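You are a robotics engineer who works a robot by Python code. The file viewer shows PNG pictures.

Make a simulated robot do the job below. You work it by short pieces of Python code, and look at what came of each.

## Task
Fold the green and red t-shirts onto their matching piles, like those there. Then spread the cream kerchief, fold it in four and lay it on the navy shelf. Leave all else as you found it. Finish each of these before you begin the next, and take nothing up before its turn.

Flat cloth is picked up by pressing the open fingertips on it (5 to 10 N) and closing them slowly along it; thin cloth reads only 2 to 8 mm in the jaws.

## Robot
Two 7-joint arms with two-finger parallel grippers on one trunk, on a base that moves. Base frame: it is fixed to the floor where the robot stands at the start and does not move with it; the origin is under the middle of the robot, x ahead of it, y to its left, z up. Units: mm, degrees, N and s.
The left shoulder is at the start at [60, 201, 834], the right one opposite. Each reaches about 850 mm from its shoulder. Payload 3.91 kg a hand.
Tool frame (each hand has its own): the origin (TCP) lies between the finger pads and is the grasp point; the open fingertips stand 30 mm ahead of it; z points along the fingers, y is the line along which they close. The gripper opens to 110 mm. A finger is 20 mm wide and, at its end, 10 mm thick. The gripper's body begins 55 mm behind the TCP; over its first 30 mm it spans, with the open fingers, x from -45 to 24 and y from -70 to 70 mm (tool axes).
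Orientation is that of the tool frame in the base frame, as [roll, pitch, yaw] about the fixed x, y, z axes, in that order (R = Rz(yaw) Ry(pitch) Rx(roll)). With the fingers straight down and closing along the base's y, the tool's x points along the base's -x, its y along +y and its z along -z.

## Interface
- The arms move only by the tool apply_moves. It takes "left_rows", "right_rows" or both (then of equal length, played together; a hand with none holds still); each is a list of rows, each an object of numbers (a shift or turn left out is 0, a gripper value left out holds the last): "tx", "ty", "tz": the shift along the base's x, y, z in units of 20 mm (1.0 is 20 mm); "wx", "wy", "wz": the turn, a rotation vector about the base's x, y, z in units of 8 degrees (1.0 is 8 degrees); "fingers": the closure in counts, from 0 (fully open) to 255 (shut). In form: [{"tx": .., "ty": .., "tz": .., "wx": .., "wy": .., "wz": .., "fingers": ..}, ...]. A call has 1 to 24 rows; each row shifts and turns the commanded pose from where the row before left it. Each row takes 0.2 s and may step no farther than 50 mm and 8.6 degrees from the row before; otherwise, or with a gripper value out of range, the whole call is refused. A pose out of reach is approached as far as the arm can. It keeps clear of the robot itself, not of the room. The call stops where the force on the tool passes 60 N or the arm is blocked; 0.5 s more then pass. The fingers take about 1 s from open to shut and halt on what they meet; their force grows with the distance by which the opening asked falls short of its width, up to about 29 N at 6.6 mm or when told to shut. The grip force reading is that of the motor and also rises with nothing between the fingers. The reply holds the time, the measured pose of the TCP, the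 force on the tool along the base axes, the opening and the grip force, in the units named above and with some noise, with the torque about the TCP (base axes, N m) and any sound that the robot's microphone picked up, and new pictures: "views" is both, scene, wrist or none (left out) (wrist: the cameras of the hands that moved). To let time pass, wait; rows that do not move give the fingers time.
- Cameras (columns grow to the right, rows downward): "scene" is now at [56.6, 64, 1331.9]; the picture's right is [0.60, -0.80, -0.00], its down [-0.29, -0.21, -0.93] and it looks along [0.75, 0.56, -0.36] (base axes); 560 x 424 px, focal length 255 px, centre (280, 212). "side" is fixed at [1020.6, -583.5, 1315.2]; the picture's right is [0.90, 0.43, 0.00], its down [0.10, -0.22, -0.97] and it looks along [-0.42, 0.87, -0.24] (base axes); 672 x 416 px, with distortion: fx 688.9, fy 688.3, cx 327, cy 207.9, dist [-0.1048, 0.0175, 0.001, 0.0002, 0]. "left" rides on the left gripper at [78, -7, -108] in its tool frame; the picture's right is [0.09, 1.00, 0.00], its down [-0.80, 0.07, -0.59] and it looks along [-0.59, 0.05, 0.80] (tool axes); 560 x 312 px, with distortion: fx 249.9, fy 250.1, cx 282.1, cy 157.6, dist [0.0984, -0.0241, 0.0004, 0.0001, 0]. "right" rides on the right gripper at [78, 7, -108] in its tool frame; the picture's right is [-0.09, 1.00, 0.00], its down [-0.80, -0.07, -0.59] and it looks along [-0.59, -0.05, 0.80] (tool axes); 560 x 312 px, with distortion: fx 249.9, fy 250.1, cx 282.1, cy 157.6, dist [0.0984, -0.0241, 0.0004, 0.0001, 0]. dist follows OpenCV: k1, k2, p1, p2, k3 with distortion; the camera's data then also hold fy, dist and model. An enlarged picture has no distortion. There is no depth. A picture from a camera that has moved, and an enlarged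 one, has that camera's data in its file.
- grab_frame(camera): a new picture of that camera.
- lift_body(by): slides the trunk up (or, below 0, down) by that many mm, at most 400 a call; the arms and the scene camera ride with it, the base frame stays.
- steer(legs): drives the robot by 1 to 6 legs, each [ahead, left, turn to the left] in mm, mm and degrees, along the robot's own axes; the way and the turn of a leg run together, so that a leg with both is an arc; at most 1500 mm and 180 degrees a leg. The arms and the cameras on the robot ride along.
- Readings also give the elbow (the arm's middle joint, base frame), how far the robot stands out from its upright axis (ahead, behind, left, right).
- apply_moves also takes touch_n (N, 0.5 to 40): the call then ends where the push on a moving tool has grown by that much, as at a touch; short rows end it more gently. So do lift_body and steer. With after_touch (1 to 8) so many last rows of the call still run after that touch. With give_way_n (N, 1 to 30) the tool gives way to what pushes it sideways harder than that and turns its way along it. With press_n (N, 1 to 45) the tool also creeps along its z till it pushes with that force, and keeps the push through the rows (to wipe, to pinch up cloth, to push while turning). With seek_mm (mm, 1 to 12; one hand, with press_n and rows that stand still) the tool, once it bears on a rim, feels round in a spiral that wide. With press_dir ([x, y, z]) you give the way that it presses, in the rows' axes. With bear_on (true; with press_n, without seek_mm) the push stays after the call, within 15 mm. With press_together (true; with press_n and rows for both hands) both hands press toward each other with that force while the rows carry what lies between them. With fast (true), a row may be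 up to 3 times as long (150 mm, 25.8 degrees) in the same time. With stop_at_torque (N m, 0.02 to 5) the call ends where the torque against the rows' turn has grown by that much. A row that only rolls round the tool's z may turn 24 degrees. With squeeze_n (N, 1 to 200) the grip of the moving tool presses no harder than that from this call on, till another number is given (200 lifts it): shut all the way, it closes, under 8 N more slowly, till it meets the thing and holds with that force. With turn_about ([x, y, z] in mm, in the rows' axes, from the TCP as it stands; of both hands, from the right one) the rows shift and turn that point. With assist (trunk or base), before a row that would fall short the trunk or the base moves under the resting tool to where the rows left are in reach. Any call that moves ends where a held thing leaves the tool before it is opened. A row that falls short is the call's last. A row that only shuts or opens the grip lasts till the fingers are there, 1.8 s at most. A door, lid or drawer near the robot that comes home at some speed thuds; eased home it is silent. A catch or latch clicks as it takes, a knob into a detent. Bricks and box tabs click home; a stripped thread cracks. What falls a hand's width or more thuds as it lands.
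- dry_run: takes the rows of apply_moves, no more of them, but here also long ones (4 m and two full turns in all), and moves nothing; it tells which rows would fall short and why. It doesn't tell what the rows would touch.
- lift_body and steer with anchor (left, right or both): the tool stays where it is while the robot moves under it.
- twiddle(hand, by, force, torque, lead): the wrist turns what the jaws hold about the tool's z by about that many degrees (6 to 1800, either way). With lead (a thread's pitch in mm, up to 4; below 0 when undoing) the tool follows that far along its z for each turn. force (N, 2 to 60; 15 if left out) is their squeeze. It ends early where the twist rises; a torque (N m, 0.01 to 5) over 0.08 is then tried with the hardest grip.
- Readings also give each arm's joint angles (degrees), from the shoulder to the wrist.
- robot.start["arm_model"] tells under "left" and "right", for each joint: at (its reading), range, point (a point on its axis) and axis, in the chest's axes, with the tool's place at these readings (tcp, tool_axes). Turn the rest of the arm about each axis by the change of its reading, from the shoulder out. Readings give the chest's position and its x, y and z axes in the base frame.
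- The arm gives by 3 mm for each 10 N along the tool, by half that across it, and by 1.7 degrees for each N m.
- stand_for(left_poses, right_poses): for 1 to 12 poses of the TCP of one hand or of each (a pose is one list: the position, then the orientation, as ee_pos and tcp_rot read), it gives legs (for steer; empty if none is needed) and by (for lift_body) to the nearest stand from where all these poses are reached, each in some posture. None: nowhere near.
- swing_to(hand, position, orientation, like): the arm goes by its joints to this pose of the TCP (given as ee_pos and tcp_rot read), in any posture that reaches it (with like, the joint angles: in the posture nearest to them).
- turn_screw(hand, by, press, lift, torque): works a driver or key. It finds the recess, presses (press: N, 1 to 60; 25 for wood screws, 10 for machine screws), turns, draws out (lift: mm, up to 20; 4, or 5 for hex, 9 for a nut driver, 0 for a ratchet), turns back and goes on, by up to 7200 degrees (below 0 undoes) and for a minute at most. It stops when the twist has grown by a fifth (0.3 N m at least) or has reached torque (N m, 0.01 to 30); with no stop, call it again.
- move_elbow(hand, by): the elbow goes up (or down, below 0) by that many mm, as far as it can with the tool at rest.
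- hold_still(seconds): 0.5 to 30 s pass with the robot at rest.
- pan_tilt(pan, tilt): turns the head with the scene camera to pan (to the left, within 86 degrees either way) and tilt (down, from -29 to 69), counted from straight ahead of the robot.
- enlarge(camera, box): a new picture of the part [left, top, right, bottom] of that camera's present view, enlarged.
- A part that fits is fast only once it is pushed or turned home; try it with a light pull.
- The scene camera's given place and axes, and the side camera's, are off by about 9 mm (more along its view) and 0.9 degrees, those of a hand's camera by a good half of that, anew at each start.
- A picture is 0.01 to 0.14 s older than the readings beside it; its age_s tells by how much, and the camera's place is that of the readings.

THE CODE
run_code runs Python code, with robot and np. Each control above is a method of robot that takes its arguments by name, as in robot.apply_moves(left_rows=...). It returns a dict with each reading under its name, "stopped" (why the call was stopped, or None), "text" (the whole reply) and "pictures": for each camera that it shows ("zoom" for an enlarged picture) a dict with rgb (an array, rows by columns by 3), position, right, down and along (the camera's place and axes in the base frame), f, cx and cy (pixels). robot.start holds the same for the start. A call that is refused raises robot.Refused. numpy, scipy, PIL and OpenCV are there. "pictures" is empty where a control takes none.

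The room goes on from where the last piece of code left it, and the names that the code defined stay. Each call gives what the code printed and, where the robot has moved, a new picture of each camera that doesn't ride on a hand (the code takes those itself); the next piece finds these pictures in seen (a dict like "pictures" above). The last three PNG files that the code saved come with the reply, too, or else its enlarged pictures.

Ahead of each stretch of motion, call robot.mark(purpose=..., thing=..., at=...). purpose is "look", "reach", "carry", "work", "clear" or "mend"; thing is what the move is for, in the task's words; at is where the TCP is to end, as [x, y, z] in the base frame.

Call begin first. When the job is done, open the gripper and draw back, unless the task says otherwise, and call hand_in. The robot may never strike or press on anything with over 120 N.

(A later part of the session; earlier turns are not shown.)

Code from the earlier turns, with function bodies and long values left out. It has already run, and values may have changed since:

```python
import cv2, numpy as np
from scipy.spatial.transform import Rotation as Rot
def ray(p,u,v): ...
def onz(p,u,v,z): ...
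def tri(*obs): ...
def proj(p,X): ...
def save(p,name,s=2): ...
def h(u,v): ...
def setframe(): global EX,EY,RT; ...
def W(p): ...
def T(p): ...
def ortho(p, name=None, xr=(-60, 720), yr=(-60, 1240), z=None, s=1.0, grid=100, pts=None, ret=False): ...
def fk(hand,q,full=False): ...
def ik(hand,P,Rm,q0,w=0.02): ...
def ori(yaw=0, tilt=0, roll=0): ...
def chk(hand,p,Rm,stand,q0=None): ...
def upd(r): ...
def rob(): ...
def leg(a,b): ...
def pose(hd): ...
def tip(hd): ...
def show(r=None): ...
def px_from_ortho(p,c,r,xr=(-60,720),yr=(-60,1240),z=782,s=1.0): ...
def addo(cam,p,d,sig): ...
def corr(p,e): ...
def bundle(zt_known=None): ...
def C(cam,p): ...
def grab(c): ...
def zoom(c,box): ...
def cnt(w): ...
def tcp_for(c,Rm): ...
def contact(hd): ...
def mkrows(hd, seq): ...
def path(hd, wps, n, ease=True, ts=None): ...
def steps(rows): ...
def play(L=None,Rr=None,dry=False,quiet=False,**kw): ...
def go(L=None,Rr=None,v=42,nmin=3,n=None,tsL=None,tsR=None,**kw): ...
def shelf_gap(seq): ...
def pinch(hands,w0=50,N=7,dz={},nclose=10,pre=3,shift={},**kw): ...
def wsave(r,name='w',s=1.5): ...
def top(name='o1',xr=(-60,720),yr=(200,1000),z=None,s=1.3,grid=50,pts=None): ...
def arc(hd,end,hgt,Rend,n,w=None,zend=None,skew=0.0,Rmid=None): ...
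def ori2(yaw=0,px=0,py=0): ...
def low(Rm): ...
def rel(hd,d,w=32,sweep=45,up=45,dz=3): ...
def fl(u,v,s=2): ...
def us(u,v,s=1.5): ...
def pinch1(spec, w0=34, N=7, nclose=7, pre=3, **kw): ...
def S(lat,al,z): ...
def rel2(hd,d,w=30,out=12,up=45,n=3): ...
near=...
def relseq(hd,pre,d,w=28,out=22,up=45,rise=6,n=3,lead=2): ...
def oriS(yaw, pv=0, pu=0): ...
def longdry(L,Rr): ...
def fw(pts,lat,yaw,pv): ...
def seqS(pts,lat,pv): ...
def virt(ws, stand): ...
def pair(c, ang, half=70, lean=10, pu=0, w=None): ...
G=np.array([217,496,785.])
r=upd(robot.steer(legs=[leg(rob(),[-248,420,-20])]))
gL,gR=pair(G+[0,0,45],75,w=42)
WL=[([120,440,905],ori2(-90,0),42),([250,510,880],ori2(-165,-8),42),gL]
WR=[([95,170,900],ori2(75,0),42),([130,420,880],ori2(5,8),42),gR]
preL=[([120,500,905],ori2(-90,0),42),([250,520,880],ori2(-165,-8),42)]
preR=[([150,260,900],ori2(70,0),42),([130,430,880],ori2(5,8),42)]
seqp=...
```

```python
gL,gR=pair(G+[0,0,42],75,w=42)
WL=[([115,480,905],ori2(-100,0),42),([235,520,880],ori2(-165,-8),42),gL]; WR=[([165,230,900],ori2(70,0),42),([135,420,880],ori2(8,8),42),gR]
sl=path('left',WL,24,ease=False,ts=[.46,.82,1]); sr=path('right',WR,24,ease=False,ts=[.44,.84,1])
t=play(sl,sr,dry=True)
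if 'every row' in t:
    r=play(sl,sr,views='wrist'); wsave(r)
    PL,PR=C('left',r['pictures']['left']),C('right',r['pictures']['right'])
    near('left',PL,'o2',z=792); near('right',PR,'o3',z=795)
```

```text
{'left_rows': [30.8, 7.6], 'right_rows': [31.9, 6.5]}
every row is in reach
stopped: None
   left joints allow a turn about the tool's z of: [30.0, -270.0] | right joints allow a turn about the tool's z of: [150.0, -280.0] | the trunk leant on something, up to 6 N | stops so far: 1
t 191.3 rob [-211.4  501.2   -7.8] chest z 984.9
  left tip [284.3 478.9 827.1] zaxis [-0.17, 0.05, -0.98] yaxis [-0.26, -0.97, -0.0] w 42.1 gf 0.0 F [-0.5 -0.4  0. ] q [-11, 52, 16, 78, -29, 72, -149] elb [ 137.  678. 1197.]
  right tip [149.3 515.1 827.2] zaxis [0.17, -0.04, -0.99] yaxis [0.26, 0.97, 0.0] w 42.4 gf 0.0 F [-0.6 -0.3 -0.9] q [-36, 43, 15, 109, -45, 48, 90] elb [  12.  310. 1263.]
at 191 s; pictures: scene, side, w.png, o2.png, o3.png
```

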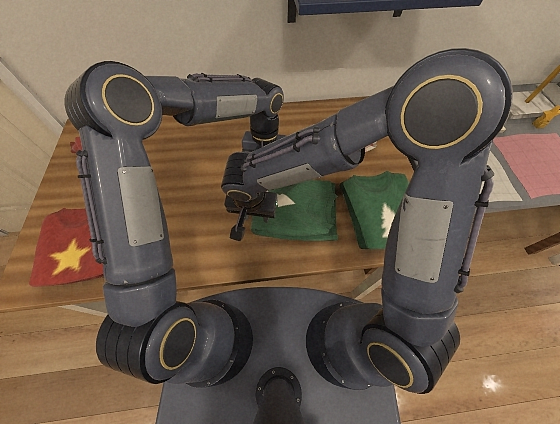

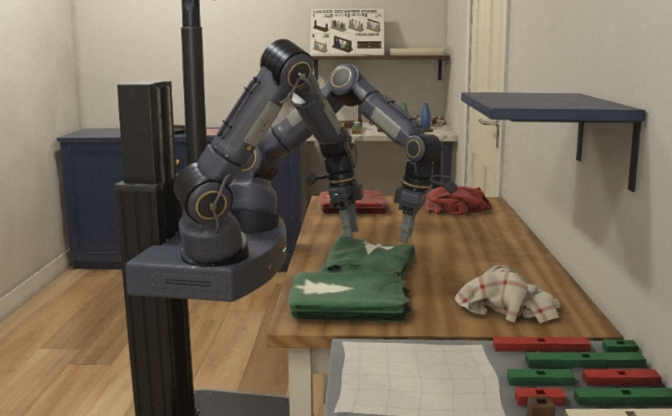

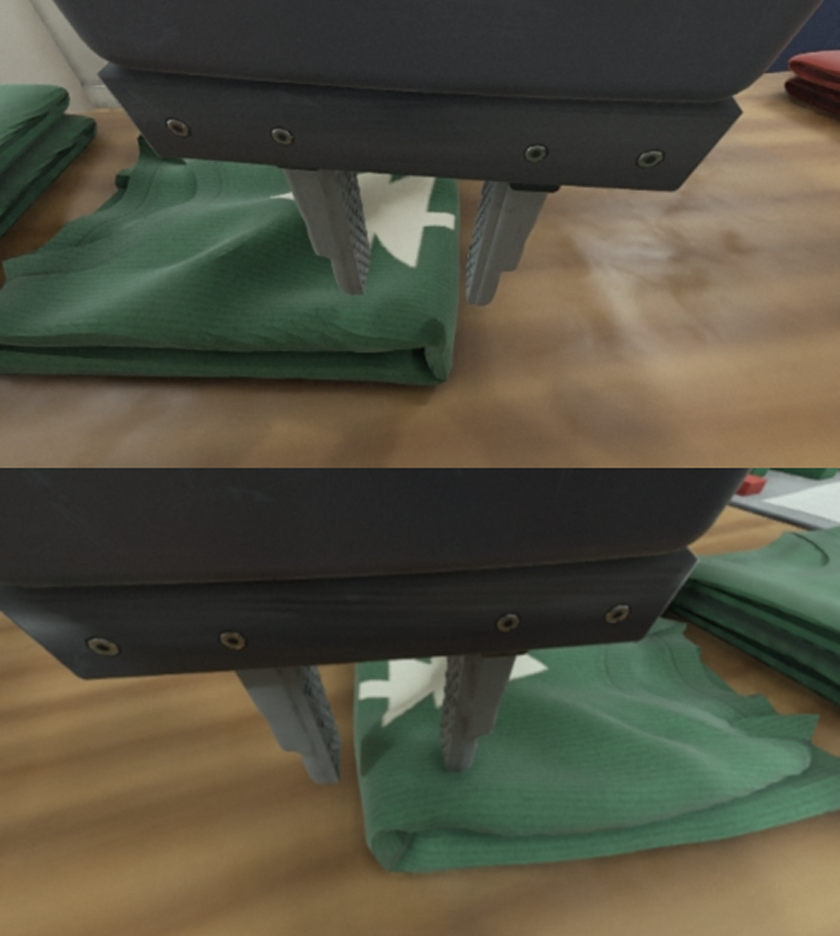

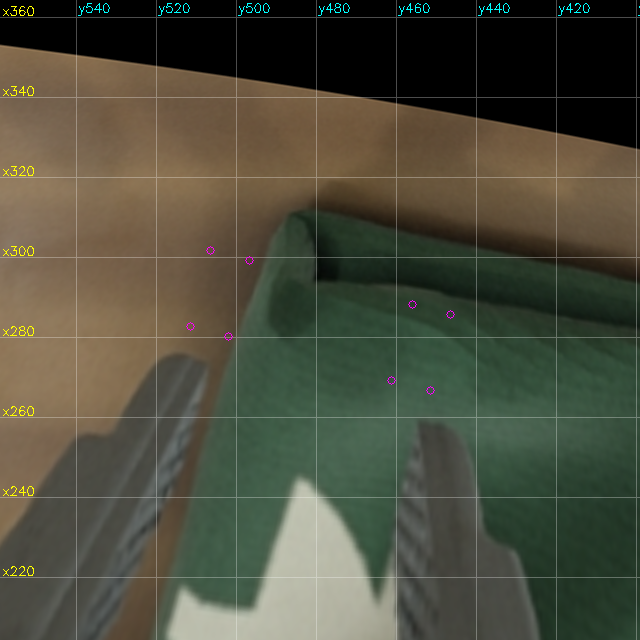

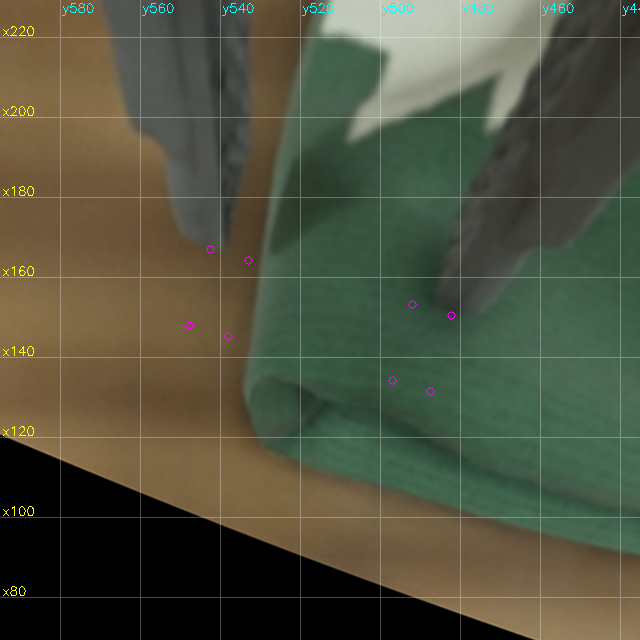

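```python
robot.mark(purpose='mend', thing='stand clear of the table', at=W(pose('left')[0]).tolist())
r=upd(robot.steer(legs=[leg(rob(),[-242,458,-8])],anchor='both')); show(r)
seqp=[pair(G,75),pair(G+[-20,-110,130],75),pair([190,370,1050],100),pair([225,260,1085],150,pu=-5),pair([255,152,1075],180,pu=-10),pair([150,152,960],180,pu=-10),pair([50,152,835],180,pu=-5)]
longdry([p[0] for p in seqp],[p[1] for p in seqp])
```

```text
stopped: None
   the trunk leant on something, up to 5 N | stops so far: 1
t 193.0 rob [-242.4  453.7   -7.6] chest z 984.9
  left tip [285.9 480.9 826.7] zaxis [-0.17, 0.05, -0.98] yaxis [-0.26, -0.96, 0.0] w 42.1 gf 0.1 F [-0.5 -0.4 -0.1] q [-6, 52, 15, 75, -30, 74, -155] elb [ 113.  658. 1191.]
  right tip [150.2 516.5 827.5] zaxis [0.17, -0.05, -0.99] yaxis [0.26, 0.96, -0.0] w 42.4 gf 0.0 F [-0.8 -0.6 -0.8] q [-39, 50, 15, 97, -43, 53, 88] elb [   2.  298. 1244.]
every row is in reach
at 193 s; pictures: scene, side
```

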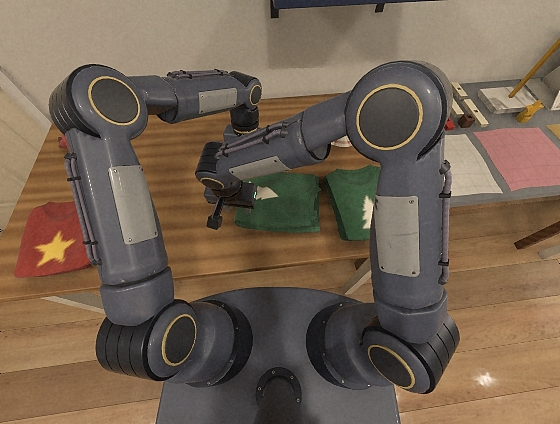

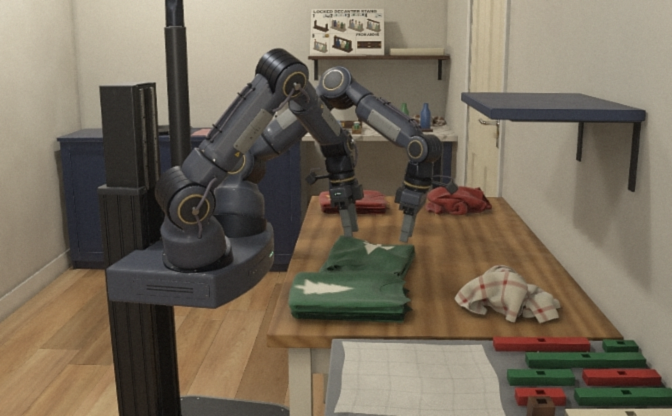

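```python
robot.mark(purpose='reach', thing='folded green t-shirt, fold edge', at=W([288,492,820]).tolist())
RL,RR=pose('left')[1],pose('right')[1]
r=go([([288,493,820],RL,36),([288,493,798],RL,36)],[([147,528,820],RR,36),([147,528,798],RR,36)],n=6,quiet=True)
e=np.array([.26,.966])
r=pinch1({'left':((0,0,-6),tuple(-13*e)),'right':((0,0,-6),tuple(-13*e))},w0=36,N=6,pre=2); wsave(r)
```

```text
stopped: None
   left joints allow a turn about the tool's z of: [20.0, -250.0] | right joints allow a turn about the tool's z of: [160.0, -280.0] | stops so far: 1
t 198.7 rob [-242.4  453.8   -7.6] chest z 985.0
  left tip [284.2 480.2 789.7] zaxis [-0.17, 0.05, -0.98] yaxis [-0.26, -0.97, -0.0] w 7.3 gf 10.3 F [0.1 0.9 4.9] q [-5, 55, 14, 76, -32, 70, -154] elb [ 124.  654. 1176.]
  right tip [143.  516.4 789.2] zaxis [0.17, -0.04, -0.99] yaxis [0.26, 0.97, 0.01] w 4.4 gf 29.3 F [0.1 1.7 5.9] q [-40, 54, 12, 100, -46, 46, 91] elb [  10.  314. 1233.]
at 199 s; pictures: scene, side, w.png
```

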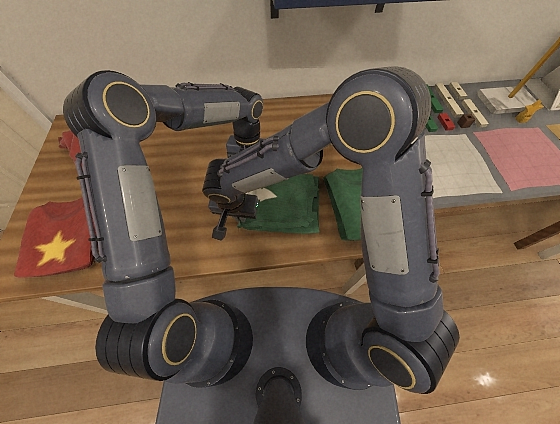

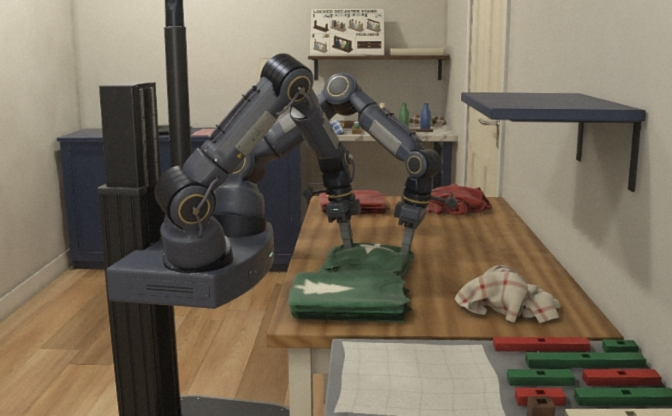

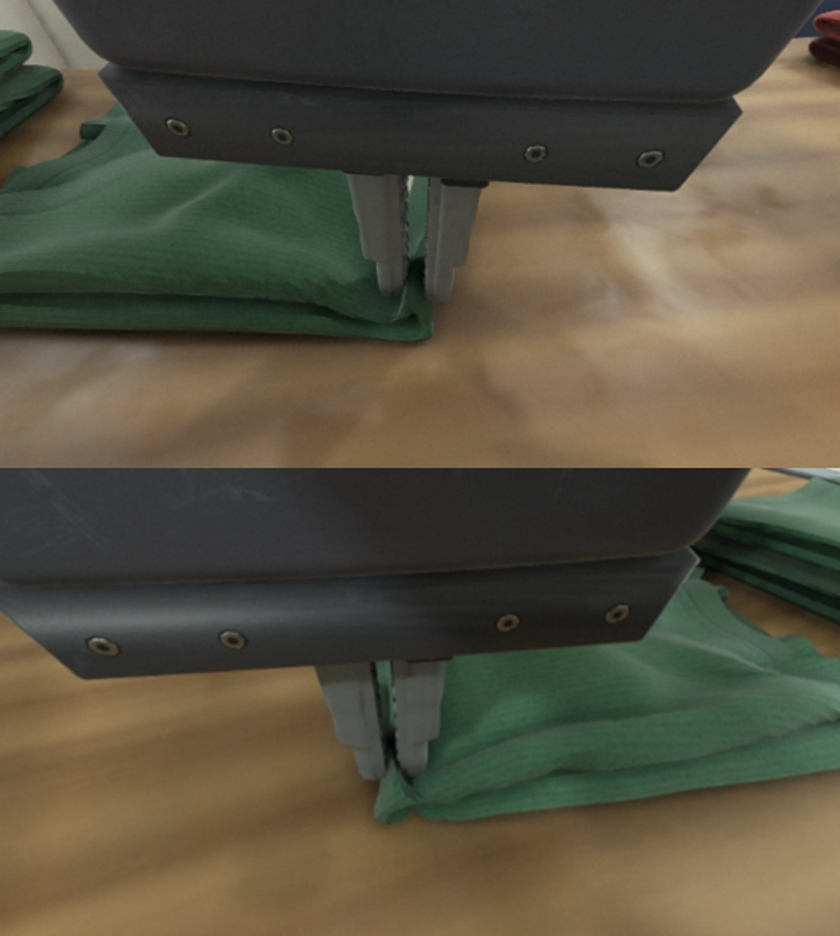

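```python
HF=73
ps=[pair([208,480,860],75.6,HF),pair([195,430,990],76,HF),pair([200,370,1070],100,HF)]
robot.mark(purpose='carry', thing='folded green t-shirt to the green pile', at=W([50,225,865]).tolist())
r=go([p[0] for p in ps],[p[1] for p in ps],v=26,views='wrist'); wsave(r); save(zoom('side',[280,100,480,310]),'z',1.5)
```

```text
stopped: None
   left joints allow a turn about the tool's z of: [50.0, -320.0] | right joints allow a turn about the tool's z of: [140.0, -210.0] | stops so far: 1
t 203.4 rob [-242.4  453.8   -7.6] chest z 984.9
  left tip [ 271.8  381.4 1067.7] zaxis [-0.17, -0.03, -0.99] yaxis [0.17, -0.99, 0.0] w 6.8 gf 8.3 F [-0.5 -0.7 -0.5] q [-25, 51, 16, 36, -22, 110, -128] elb [  77.  583. 1222.]
  right tip [ 128.2  355.3 1067.1] zaxis [0.18, 0.02, -0.98] yaxis [-0.16, 0.99, -0.01] w 3.9 gf 29.3 F [-0.6 -0.2 -1.3] q [-22, 12, 22, 94, -24, 80, 30] elb [-156.  152. 1305.]
at 204 s; pictures: scene, side, w.png, z.png
```

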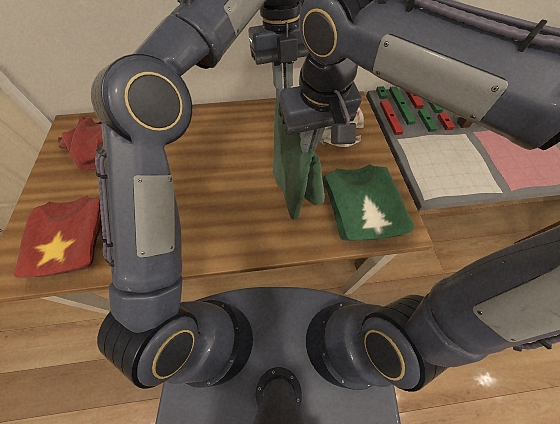

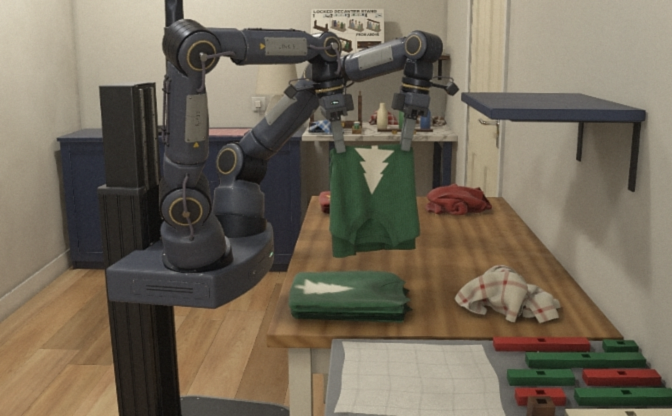

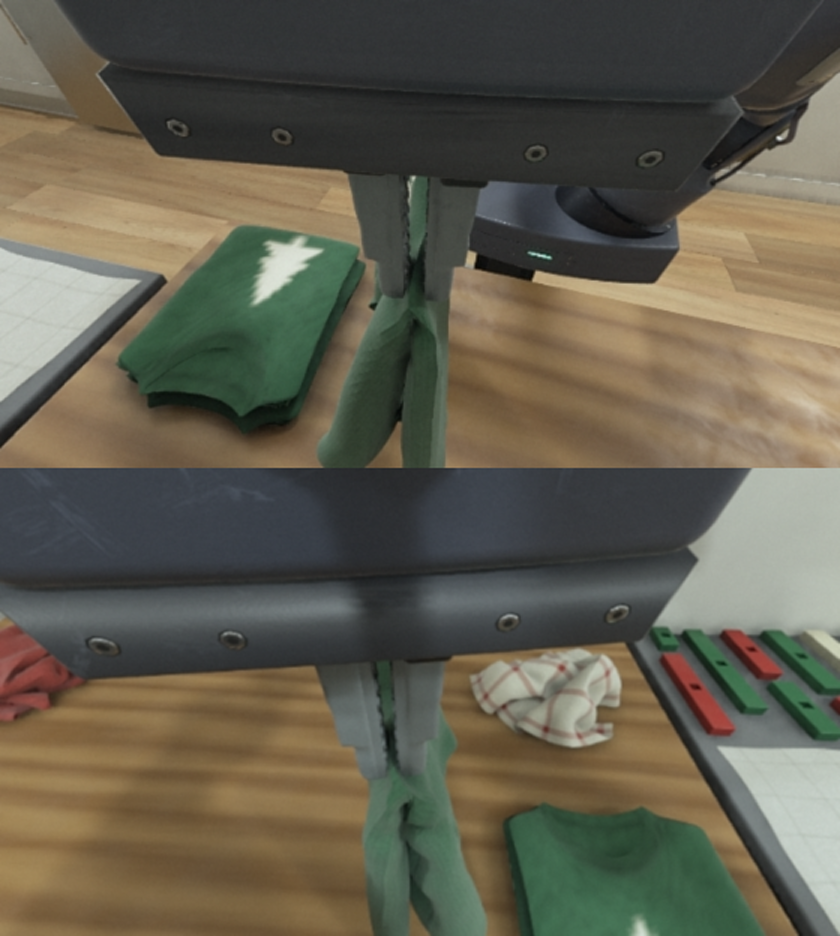

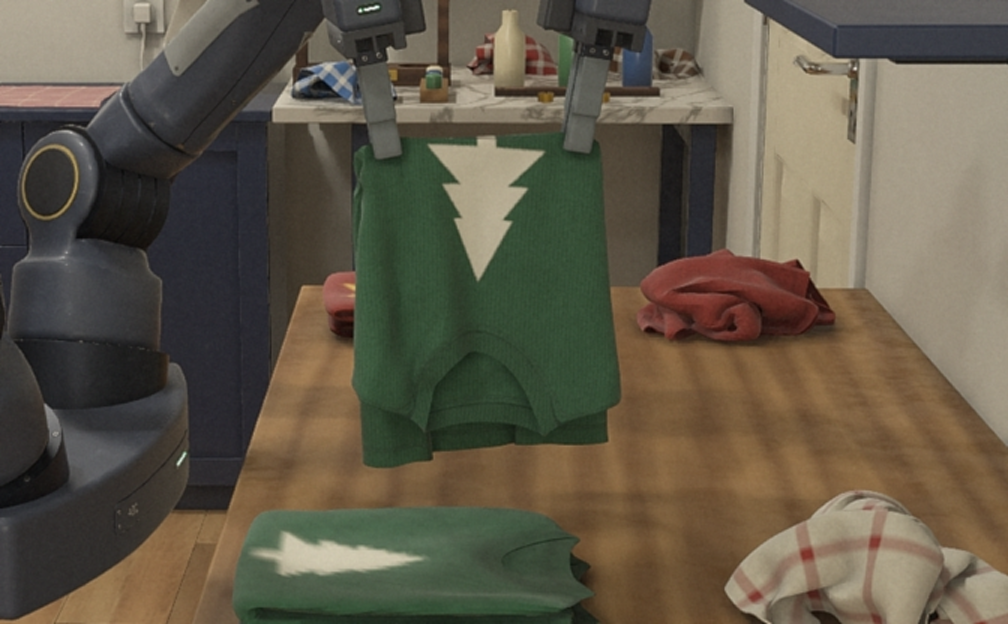

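```python
ps=[pair([232,262,1090],145,HF,pu=-4),pair([262,153,1082],180,HF,pu=-10)]
L,Rr=[p[0] for p in ps],[p[1] for p in ps]
print(shelf_gap(path('left',L,20)),shelf_gap(path('right',Rr,20)))
t=go(L,Rr,n=20,dry=True)
if 'every row' in t:
    r=go(L,Rr,n=20,views='wrist'); wsave(r); ZS=zoom('side',[270,110,490,340]); 
    im=ZS['rgb'].copy()
    for x in range(0,351,50):
        for y,c in((57,(255,0,255)),(248,(0,255,255))):
            u,v=proj(ZS,W([x,y,818]))[0]; cv2.circle(im,(int(u),int(v)),2,c,-1)
    save(im,'z',1.5)
```

```text
1 62
{'left_rows': [12.4, 5.1], 'right_rows': [19.4, 5.1]}
every row is in reach
stopped: None
   left joints allow a turn about the tool's z of: [140.0, -220.0] | right joints allow a turn about the tool's z of: [290.0, -80.0] | stops so far: 1
t 208.9 rob [-242.4  453.8   -7.6] chest z 985.2
  left tip [ 261.8  226.5 1081.6] zaxis [0.17, -0.17, -0.97] yaxis [0.99, -0.0, 0.17] w 6.2 gf 6.7 F [-0.1 -0.4 -0.5] q [-44, 56, 3, 32, -18, 92, -40] elb [  31.  502. 1228.]
  right tip [ 262.4   80.1 1082.1] zaxis [0.17, 0.17, -0.97] yaxis [-0.99, 0.0, -0.17] w 3.6 gf 29.7 F [-0.7  0.7 -0.6] q [15, 27, 21, 54, -19, 92, -99] elb [ -82.   89. 1255.]
at 209 s; pictures: scene, side, w.png, z.png
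```

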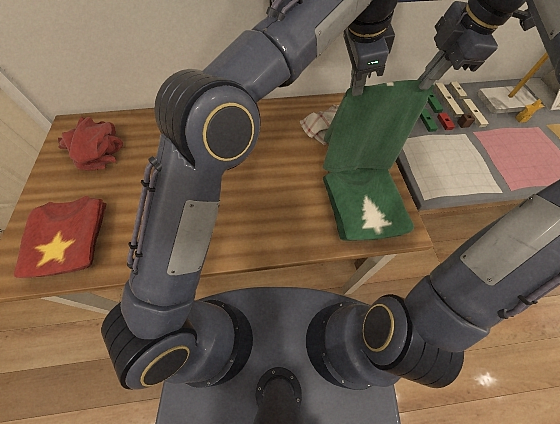

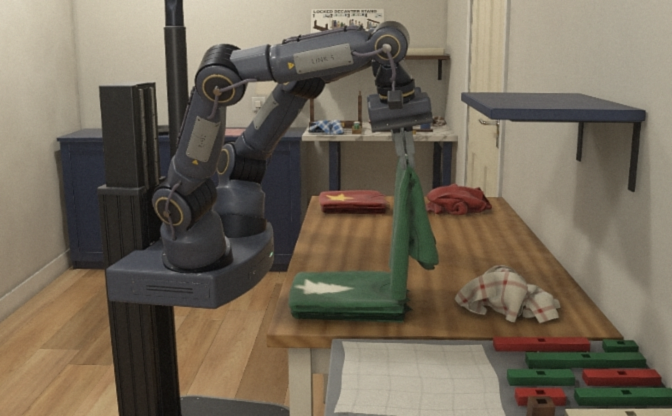

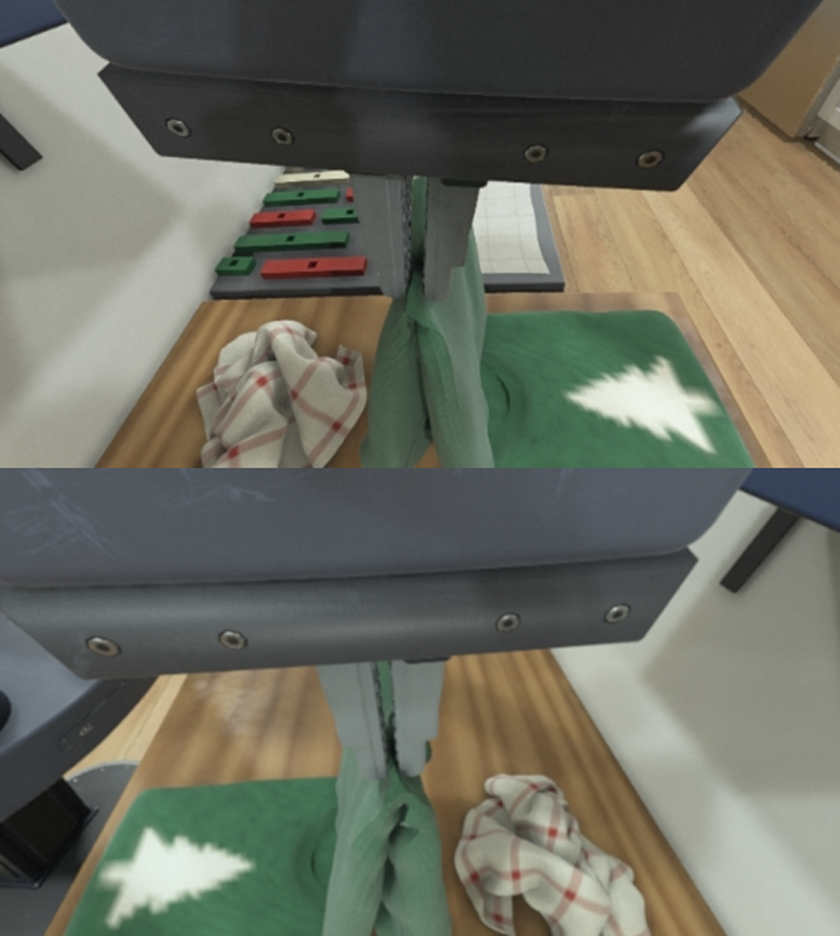

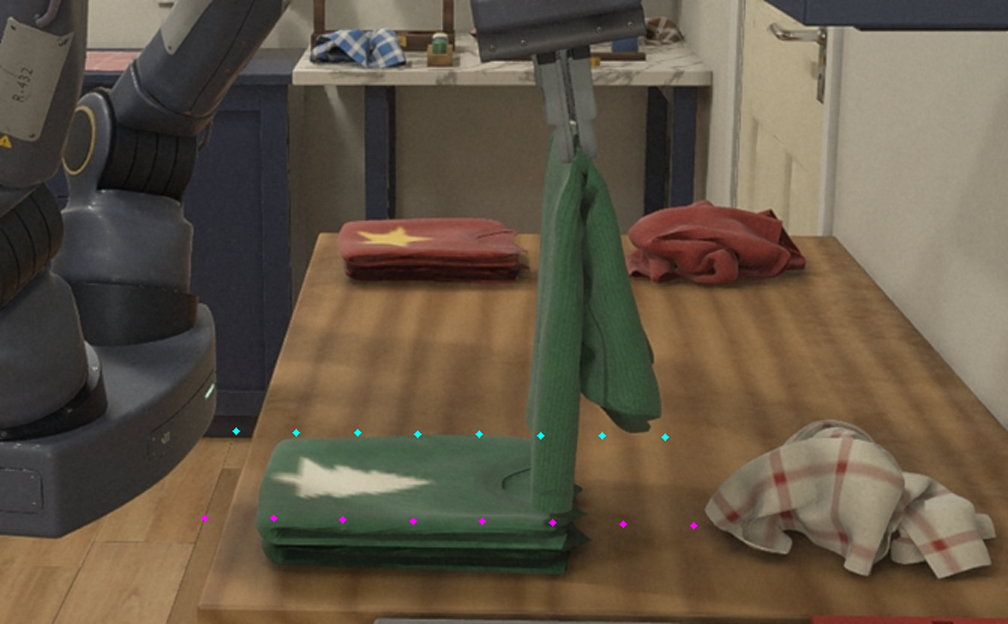

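```python
ps=[pair([277,153,1074],180,HF,pu=-10),pair([238,153,1046],180,HF,pu=-10),pair([150,153,960],180,HF,pu=-12),pair([72,153,880],180,HF,pu=-12),pair([42,153,843],180,HF,pu=-12)]
L,Rr=[p[0] for p in ps],[p[1] for p in ps]; ts=[.13,.28,.6,.86,1]
g=min(shelf_gap(path('left',L,22,ts=ts)),shelf_gap(path('right',Rr,22,ts=ts))); print(g)
t=go(L,Rr,n=22,tsL=ts,tsR=ts,dry=True)
if 'every row' in t and g>15:
    r=go(L,Rr,n=22,tsL=ts,tsR=ts,views='wrist'); wsave(r); save(zoom('side',[270,220,440,340]),'z',1.5); q=top(xr=(-60,400),yr=(-50,400),z=838,s=2)
```

```text
47
{'left_rows': [23.9, 0.4], 'right_rows': [23.9, 0.4]}
every row is in reach
stopped: None
   left joints allow a turn about the tool's z of: [200.0, -150.0] | right joints allow a turn about the tool's z of: [300.0, -40.0] | stops so far: 1
t 215.0 rob [-242.4  453.8   -7.6] chest z 985.2
  left tip [ 42.  226.1 843.4] zaxis [0.21, -0.18, -0.96] yaxis [0.98, 0.0, 0.21] w 6.2 gf 7.2 F [ 0.2 -0.3  0.2] q [-63, 48, -2, 101, -26, 37, -2] elb [ -59.  500. 1274.]
  right tip [ 42.1  79.6 843.1] zaxis [0.21, 0.17, -0.96] yaxis [-0.98, -0.0, -0.21] w 3.6 gf 29.2 F [-0.6  0.6  0.2] q [41, 4, 10, 125, -4, 38, -129] elb [-210.  116. 1296.]
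at 215 s; pictures: scene, side, w.png, z.png, o1.png
```

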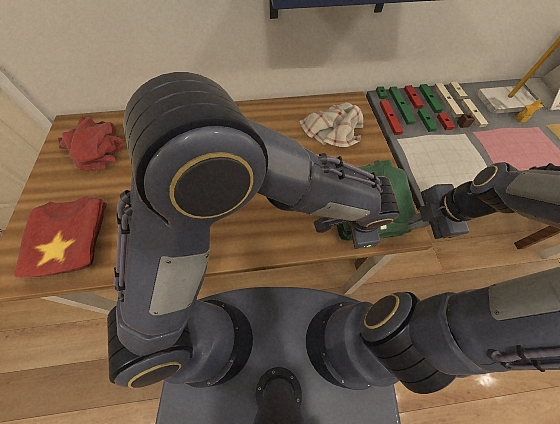

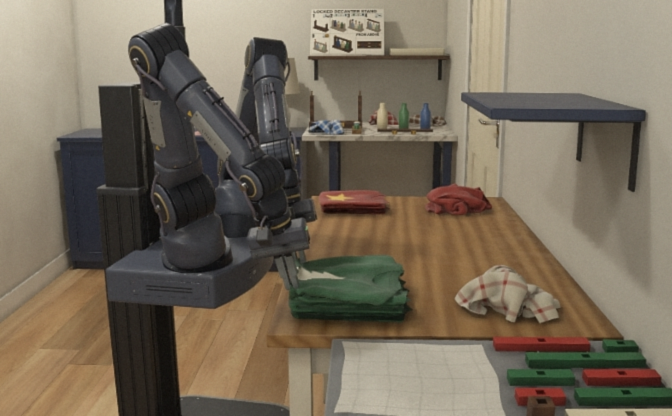

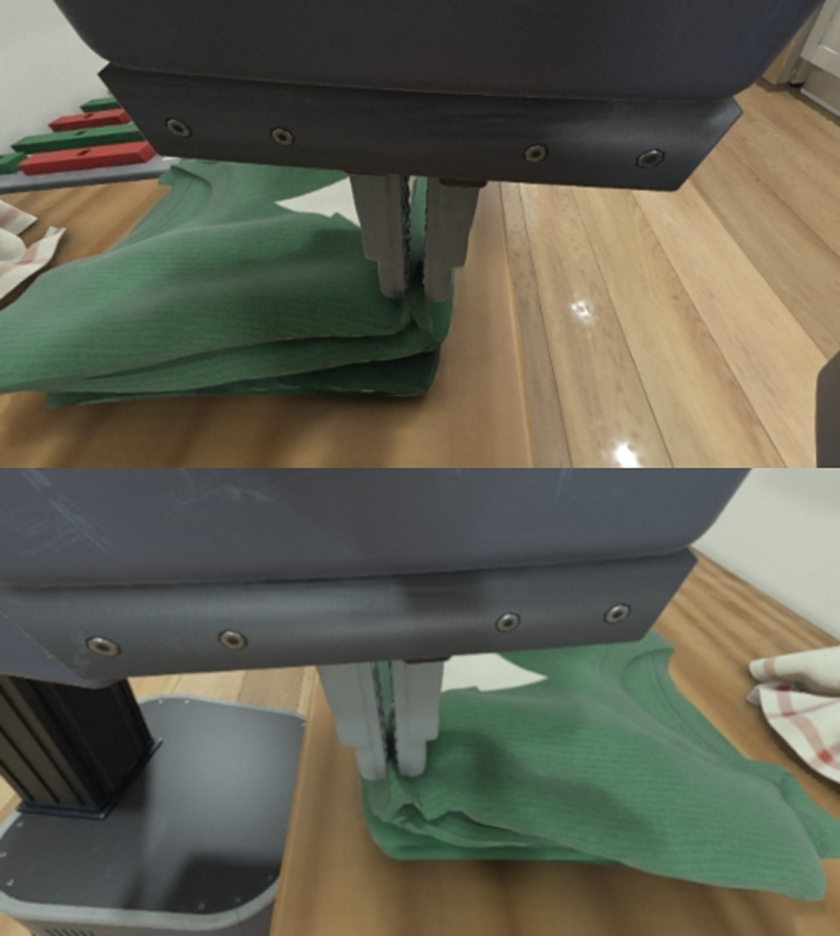

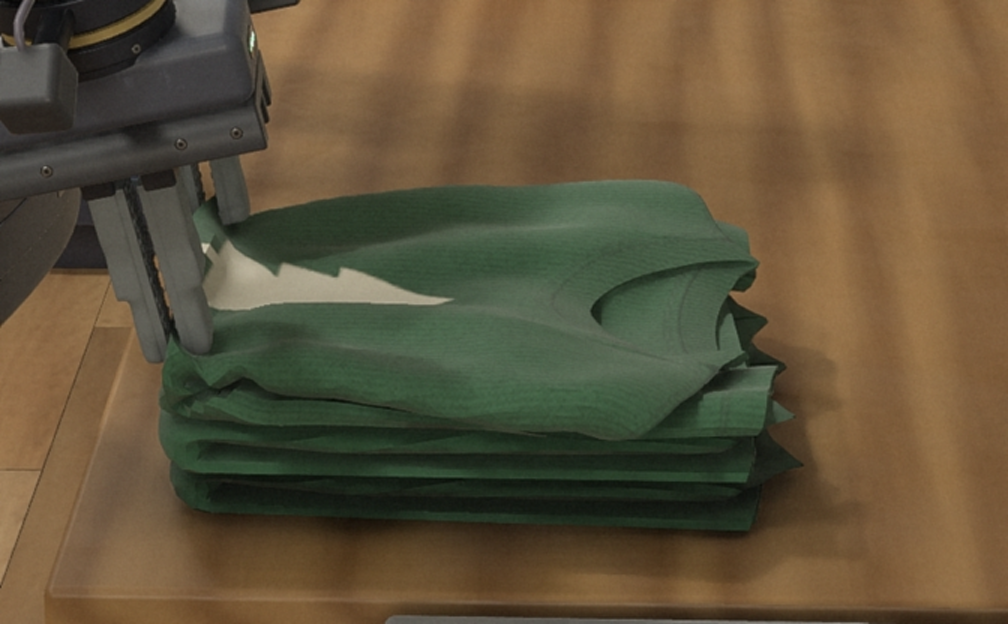

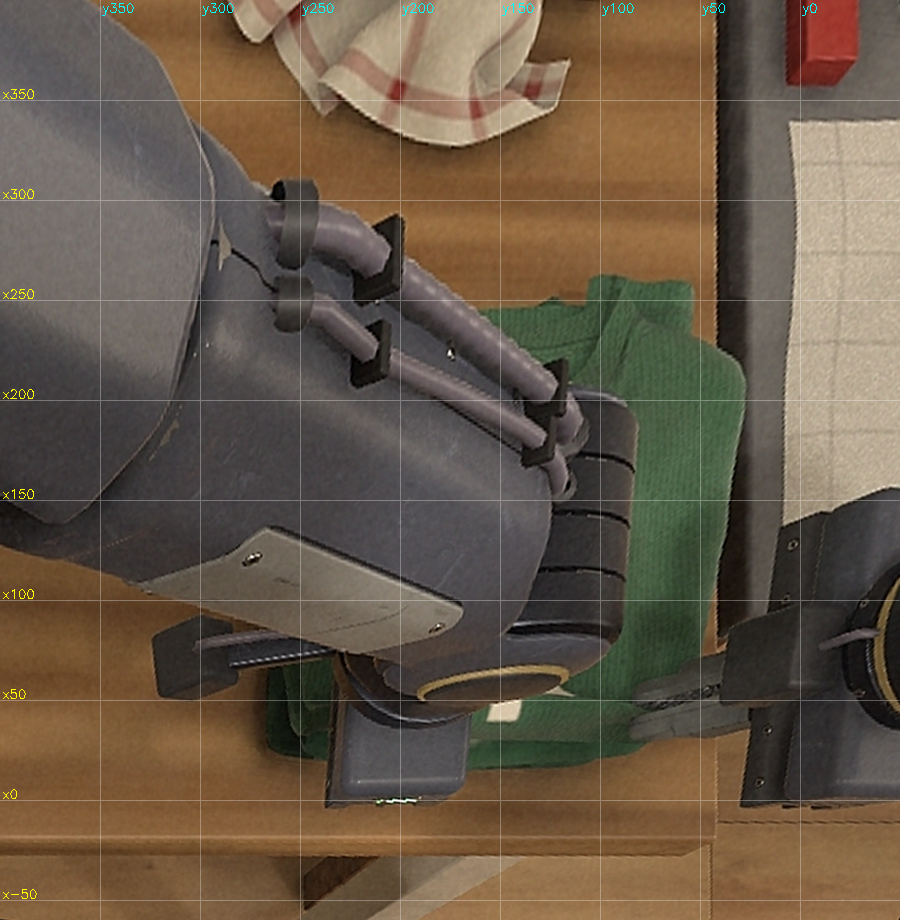

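```python
robot.mark(purpose='clear', thing='green pile', at=W([90,420,960]).tolist())
sl=relseq('left',[-2,0,-2],(-1,0),w=30,out=10,rise=10,up=50,lead=1); sr=relseq('right',[-2,0,-2],(-1,0),w=30,out=10,rise=10,up=50,lead=1)
sl=sl[:6]; sr=sr[:6]
pl,Rl=sl[-1][0],sl[-1][1]; pr,Rr_=sr[-1][0],sr[-1][1]
for k in range(1,9):
    f=k/8
    sl.append((pl+[50*f,230*f**1.8,95*np.sin(f*np.pi/2)],Rl,None)); sr.append((pr+[25*f,0,95*np.sin(f*np.pi/2)],Rr_,None))
t=play(sl,sr,dry=True)
if 'every row' in t:
    r=play(sl,sr,views='wrist'); wsave(r); save(zoom('side',[270,220,440,340]),'z',1.5); q=top(xr=(-60,400),yr=(-50,400),z=838,s=2)
```

```text
{'left_rows': [49.6, 0.0], 'right_rows': [18.8, 0.0]}
every row is in reach
stopped: None
   left joints allow a turn about the tool's z of: [140.0, -200.0] | right joints allow a turn about the tool's z of: [300.0, -50.0] | stops so far: 1
t 223.0 rob [-242.4  453.8   -7.8] chest z 985.1
  left tip [ 79.5 457.2 946.4] zaxis [0.21, -0.18, -0.96] yaxis [0.98, 0.0, 0.21] w 30.4 gf 0.1 F [ 0.  -0.2 -0.6] q [-46, 5, -5, 125, -22, 49, -30] elb [-120.  738. 1309.]
  right tip [ 54.8  80.2 946.1] zaxis [0.21, 0.17, -0.96] yaxis [-0.98, -0.0, -0.21] w 29.6 gf 0.0 F [-1.4  0.2 -0.7] q [38, -6, 14, 114, -2, 58, -124] elb [-250.  158. 1308.]
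at 223 s; pictures: scene, side, w.png, z.png, o1.png
```

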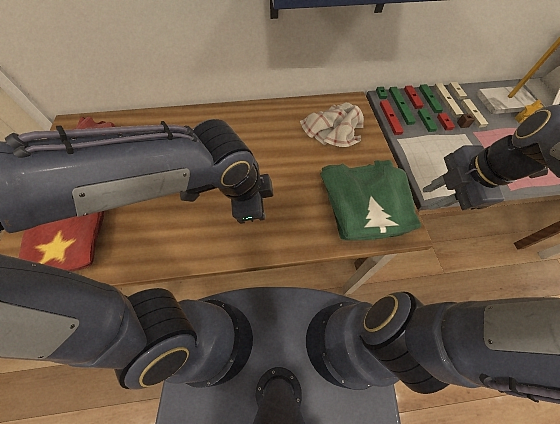

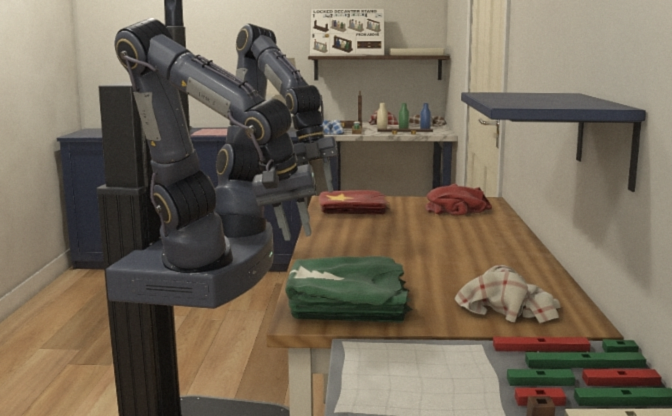

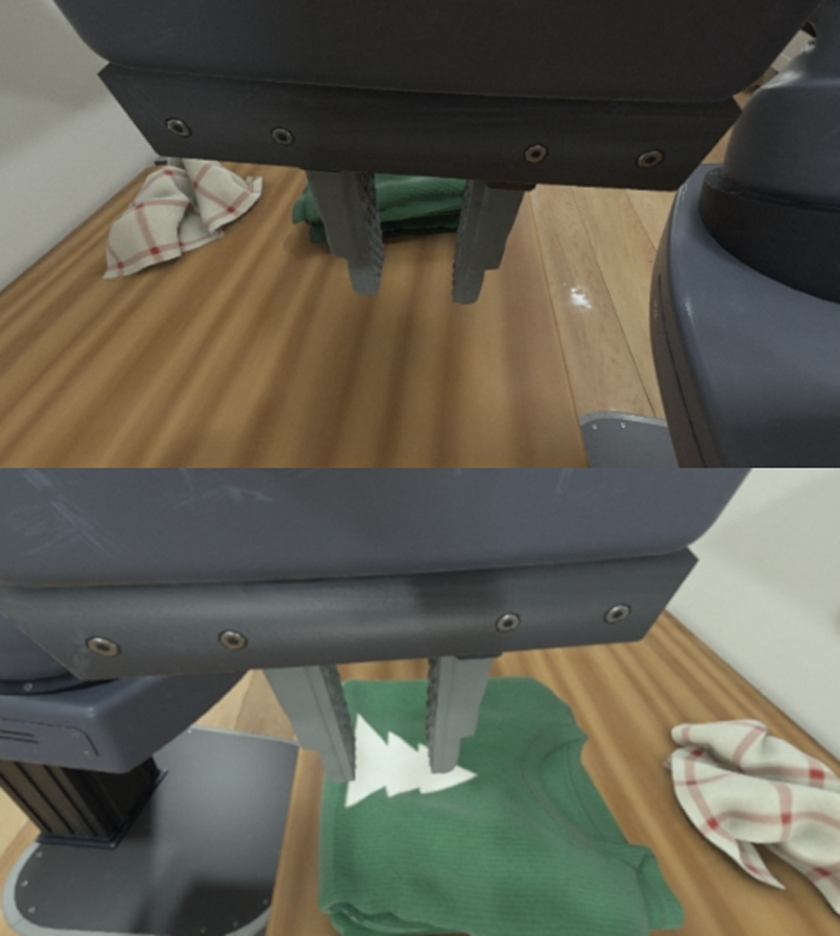

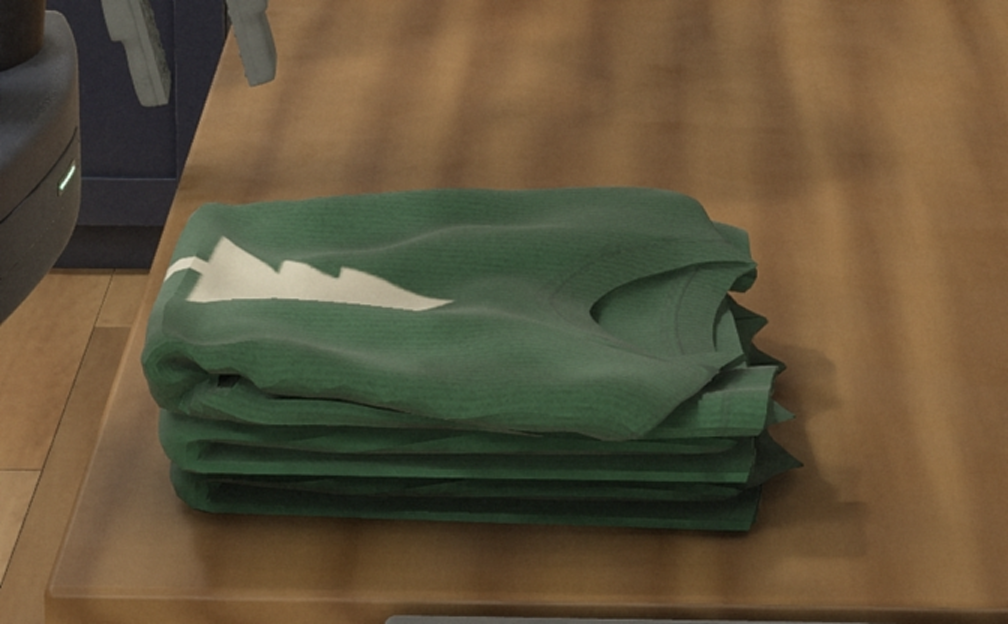

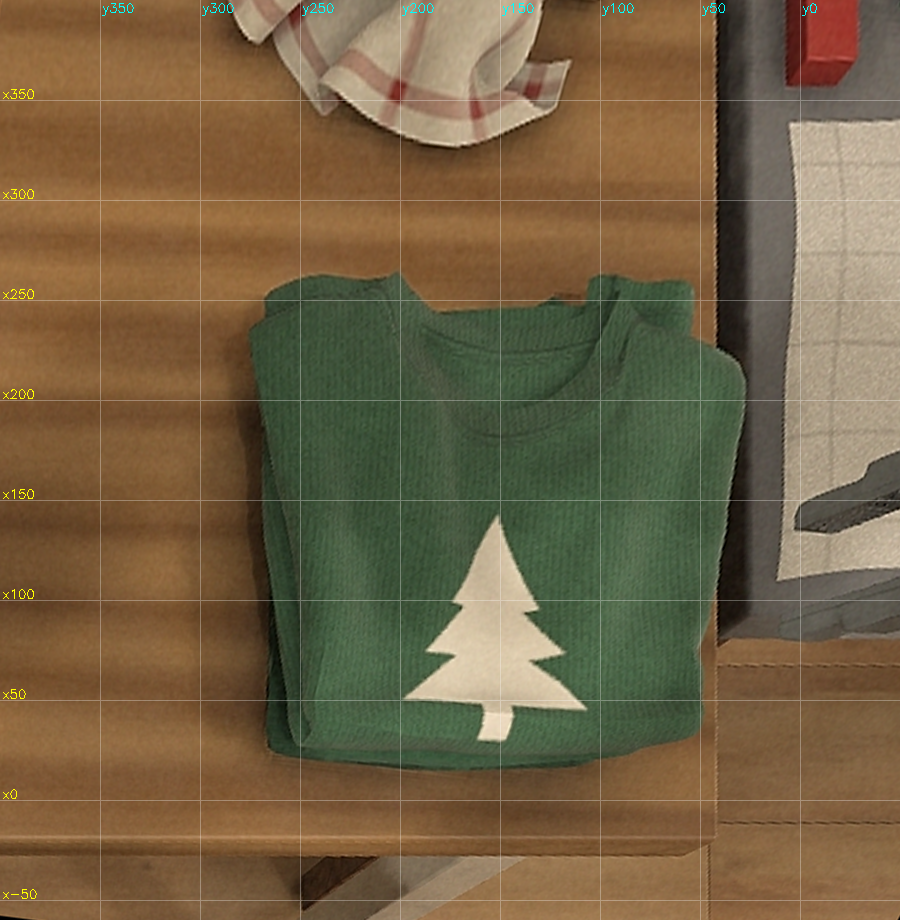

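```python
ZS=zoom('side',[270,220,440,340]); Q=zoom('scene',[305,145,435,250]); PR=grab('right'); PL=grab('left')
save(Q,'q',1.5)
def po(p,c,r,xr,yr,z,s): return proj(p,W([xr[1]-r/s,yr[1]-c/s,z]))[0]
A=dict(xr=(-60,400),yr=(-50,400),z=838,s=2)
for n,a,b in [('right shoulder',(745,378),(640,432)),('left shoulder',(252,330),(690,196)),('tree tip',(497,516),(453,301)),('collar L',(398,274),(755,260)),('collar R',(617,278),(745,352)),('hem R',(692,283),(768,432))]:
    X,e=tri((Q,*po(Q,*a,**A)),(ZS,*us(*b))); print(n,T(X),e)
z=zoom('left',[200,110,400,200]); save(z['rgb'][::-1,::-1],'z2',1.8)
```

```text
right shoulder [215.9  22.7 831.4] [0.1, 0.1]
left shoulder [240.3 273.7 837.4] [3.9, 3.9]
tree tip [144.4 149.9 834.8] [0.5, 0.5]
collar L [266.3 200.  835.8] [1.2, 1.2]
collar R [258.8  91.8 838. ] [1.7, 1.7]
hem R [265.8  45.5 824.7] [2.6, 2.6]
at 223 s; pictures: q.png, z2.png
```

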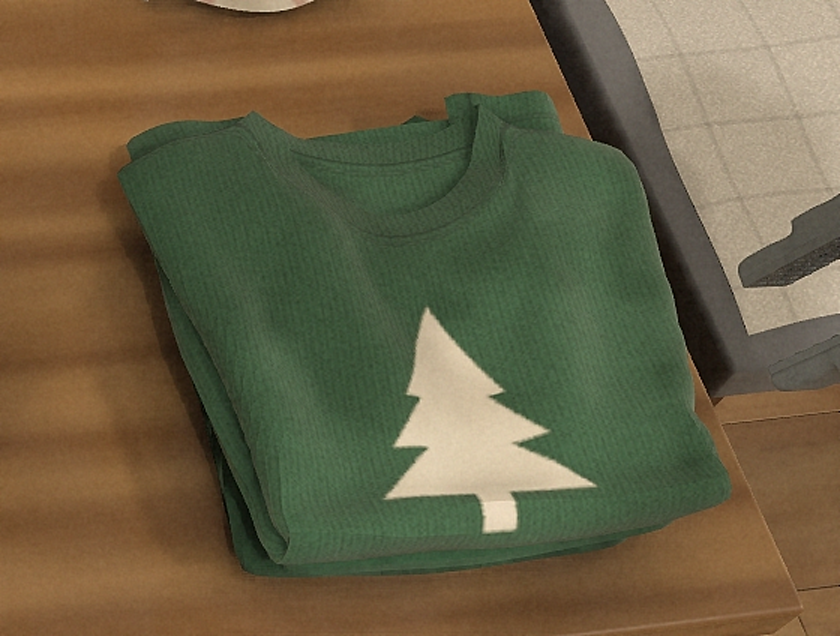

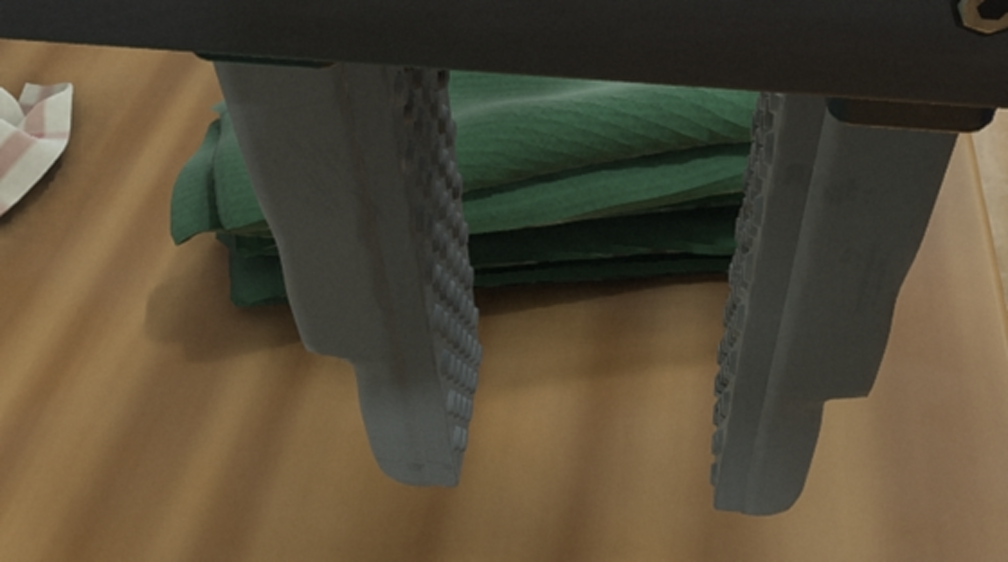

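```python
RL=ori2(-90,0); RR=ori2(90,0)
WL=[([170,340,900],RL,56),([203,300,850],RL,56),([203,293,820],RL,56)]
WR=[([140,25,915],RR,56),([178,-2,865],RR,56),([178,2,818],RR,56)]
robot.mark(purpose='work', thing='green t-shirt, square it on the pile', at=W([203,265,818]).tolist())
t=go(WL,WR,v=30,dry=True)
if 'every row' in t:
    r=go(WL,WR,v=30,quiet=True)
    r=go([([203,265,789],RL,56)],[([178,40,786],RR,56)],n=8,views='wrist'); wsave(r); save(zoom('side',[270,220,440,340]),'z',1.5)
```

```text
{'left_rows': [26.9, 2.7], 'right_rows': [25.2, 3.2]}
every row is in reach
stopped: None
   left joints allow a turn about the tool's z of: [160.0, -240.0] | right joints allow a turn about the tool's z of: [330.0, -90.0] | stops so far: 1
t 228.0 rob [-242.5  453.9   -7.6] chest z 984.9
  left tip [203.  267.9 790.4] zaxis [0.0, 0.01, -1.0] yaxis [1.0, 0.01, 0.0] w 56.2 gf 0.0 F [-0.9  9.6  4.8] q [-41, 63, -4, 73, -14, 58, -34] elb [  52.  484. 1195.]
  right tip [176.9  37.  786. ] zaxis [-0.0, -0.01, -1.0] yaxis [-1.0, 0.0, 0.0] w 55.6 gf 0.2 F [-0.8 -9.4  1.6] q [28, 34, 14, 95, -36, 52, -91] elb [ -68.   48. 1217.]
at 229 s; pictures: scene, side, w.png, z.png
```

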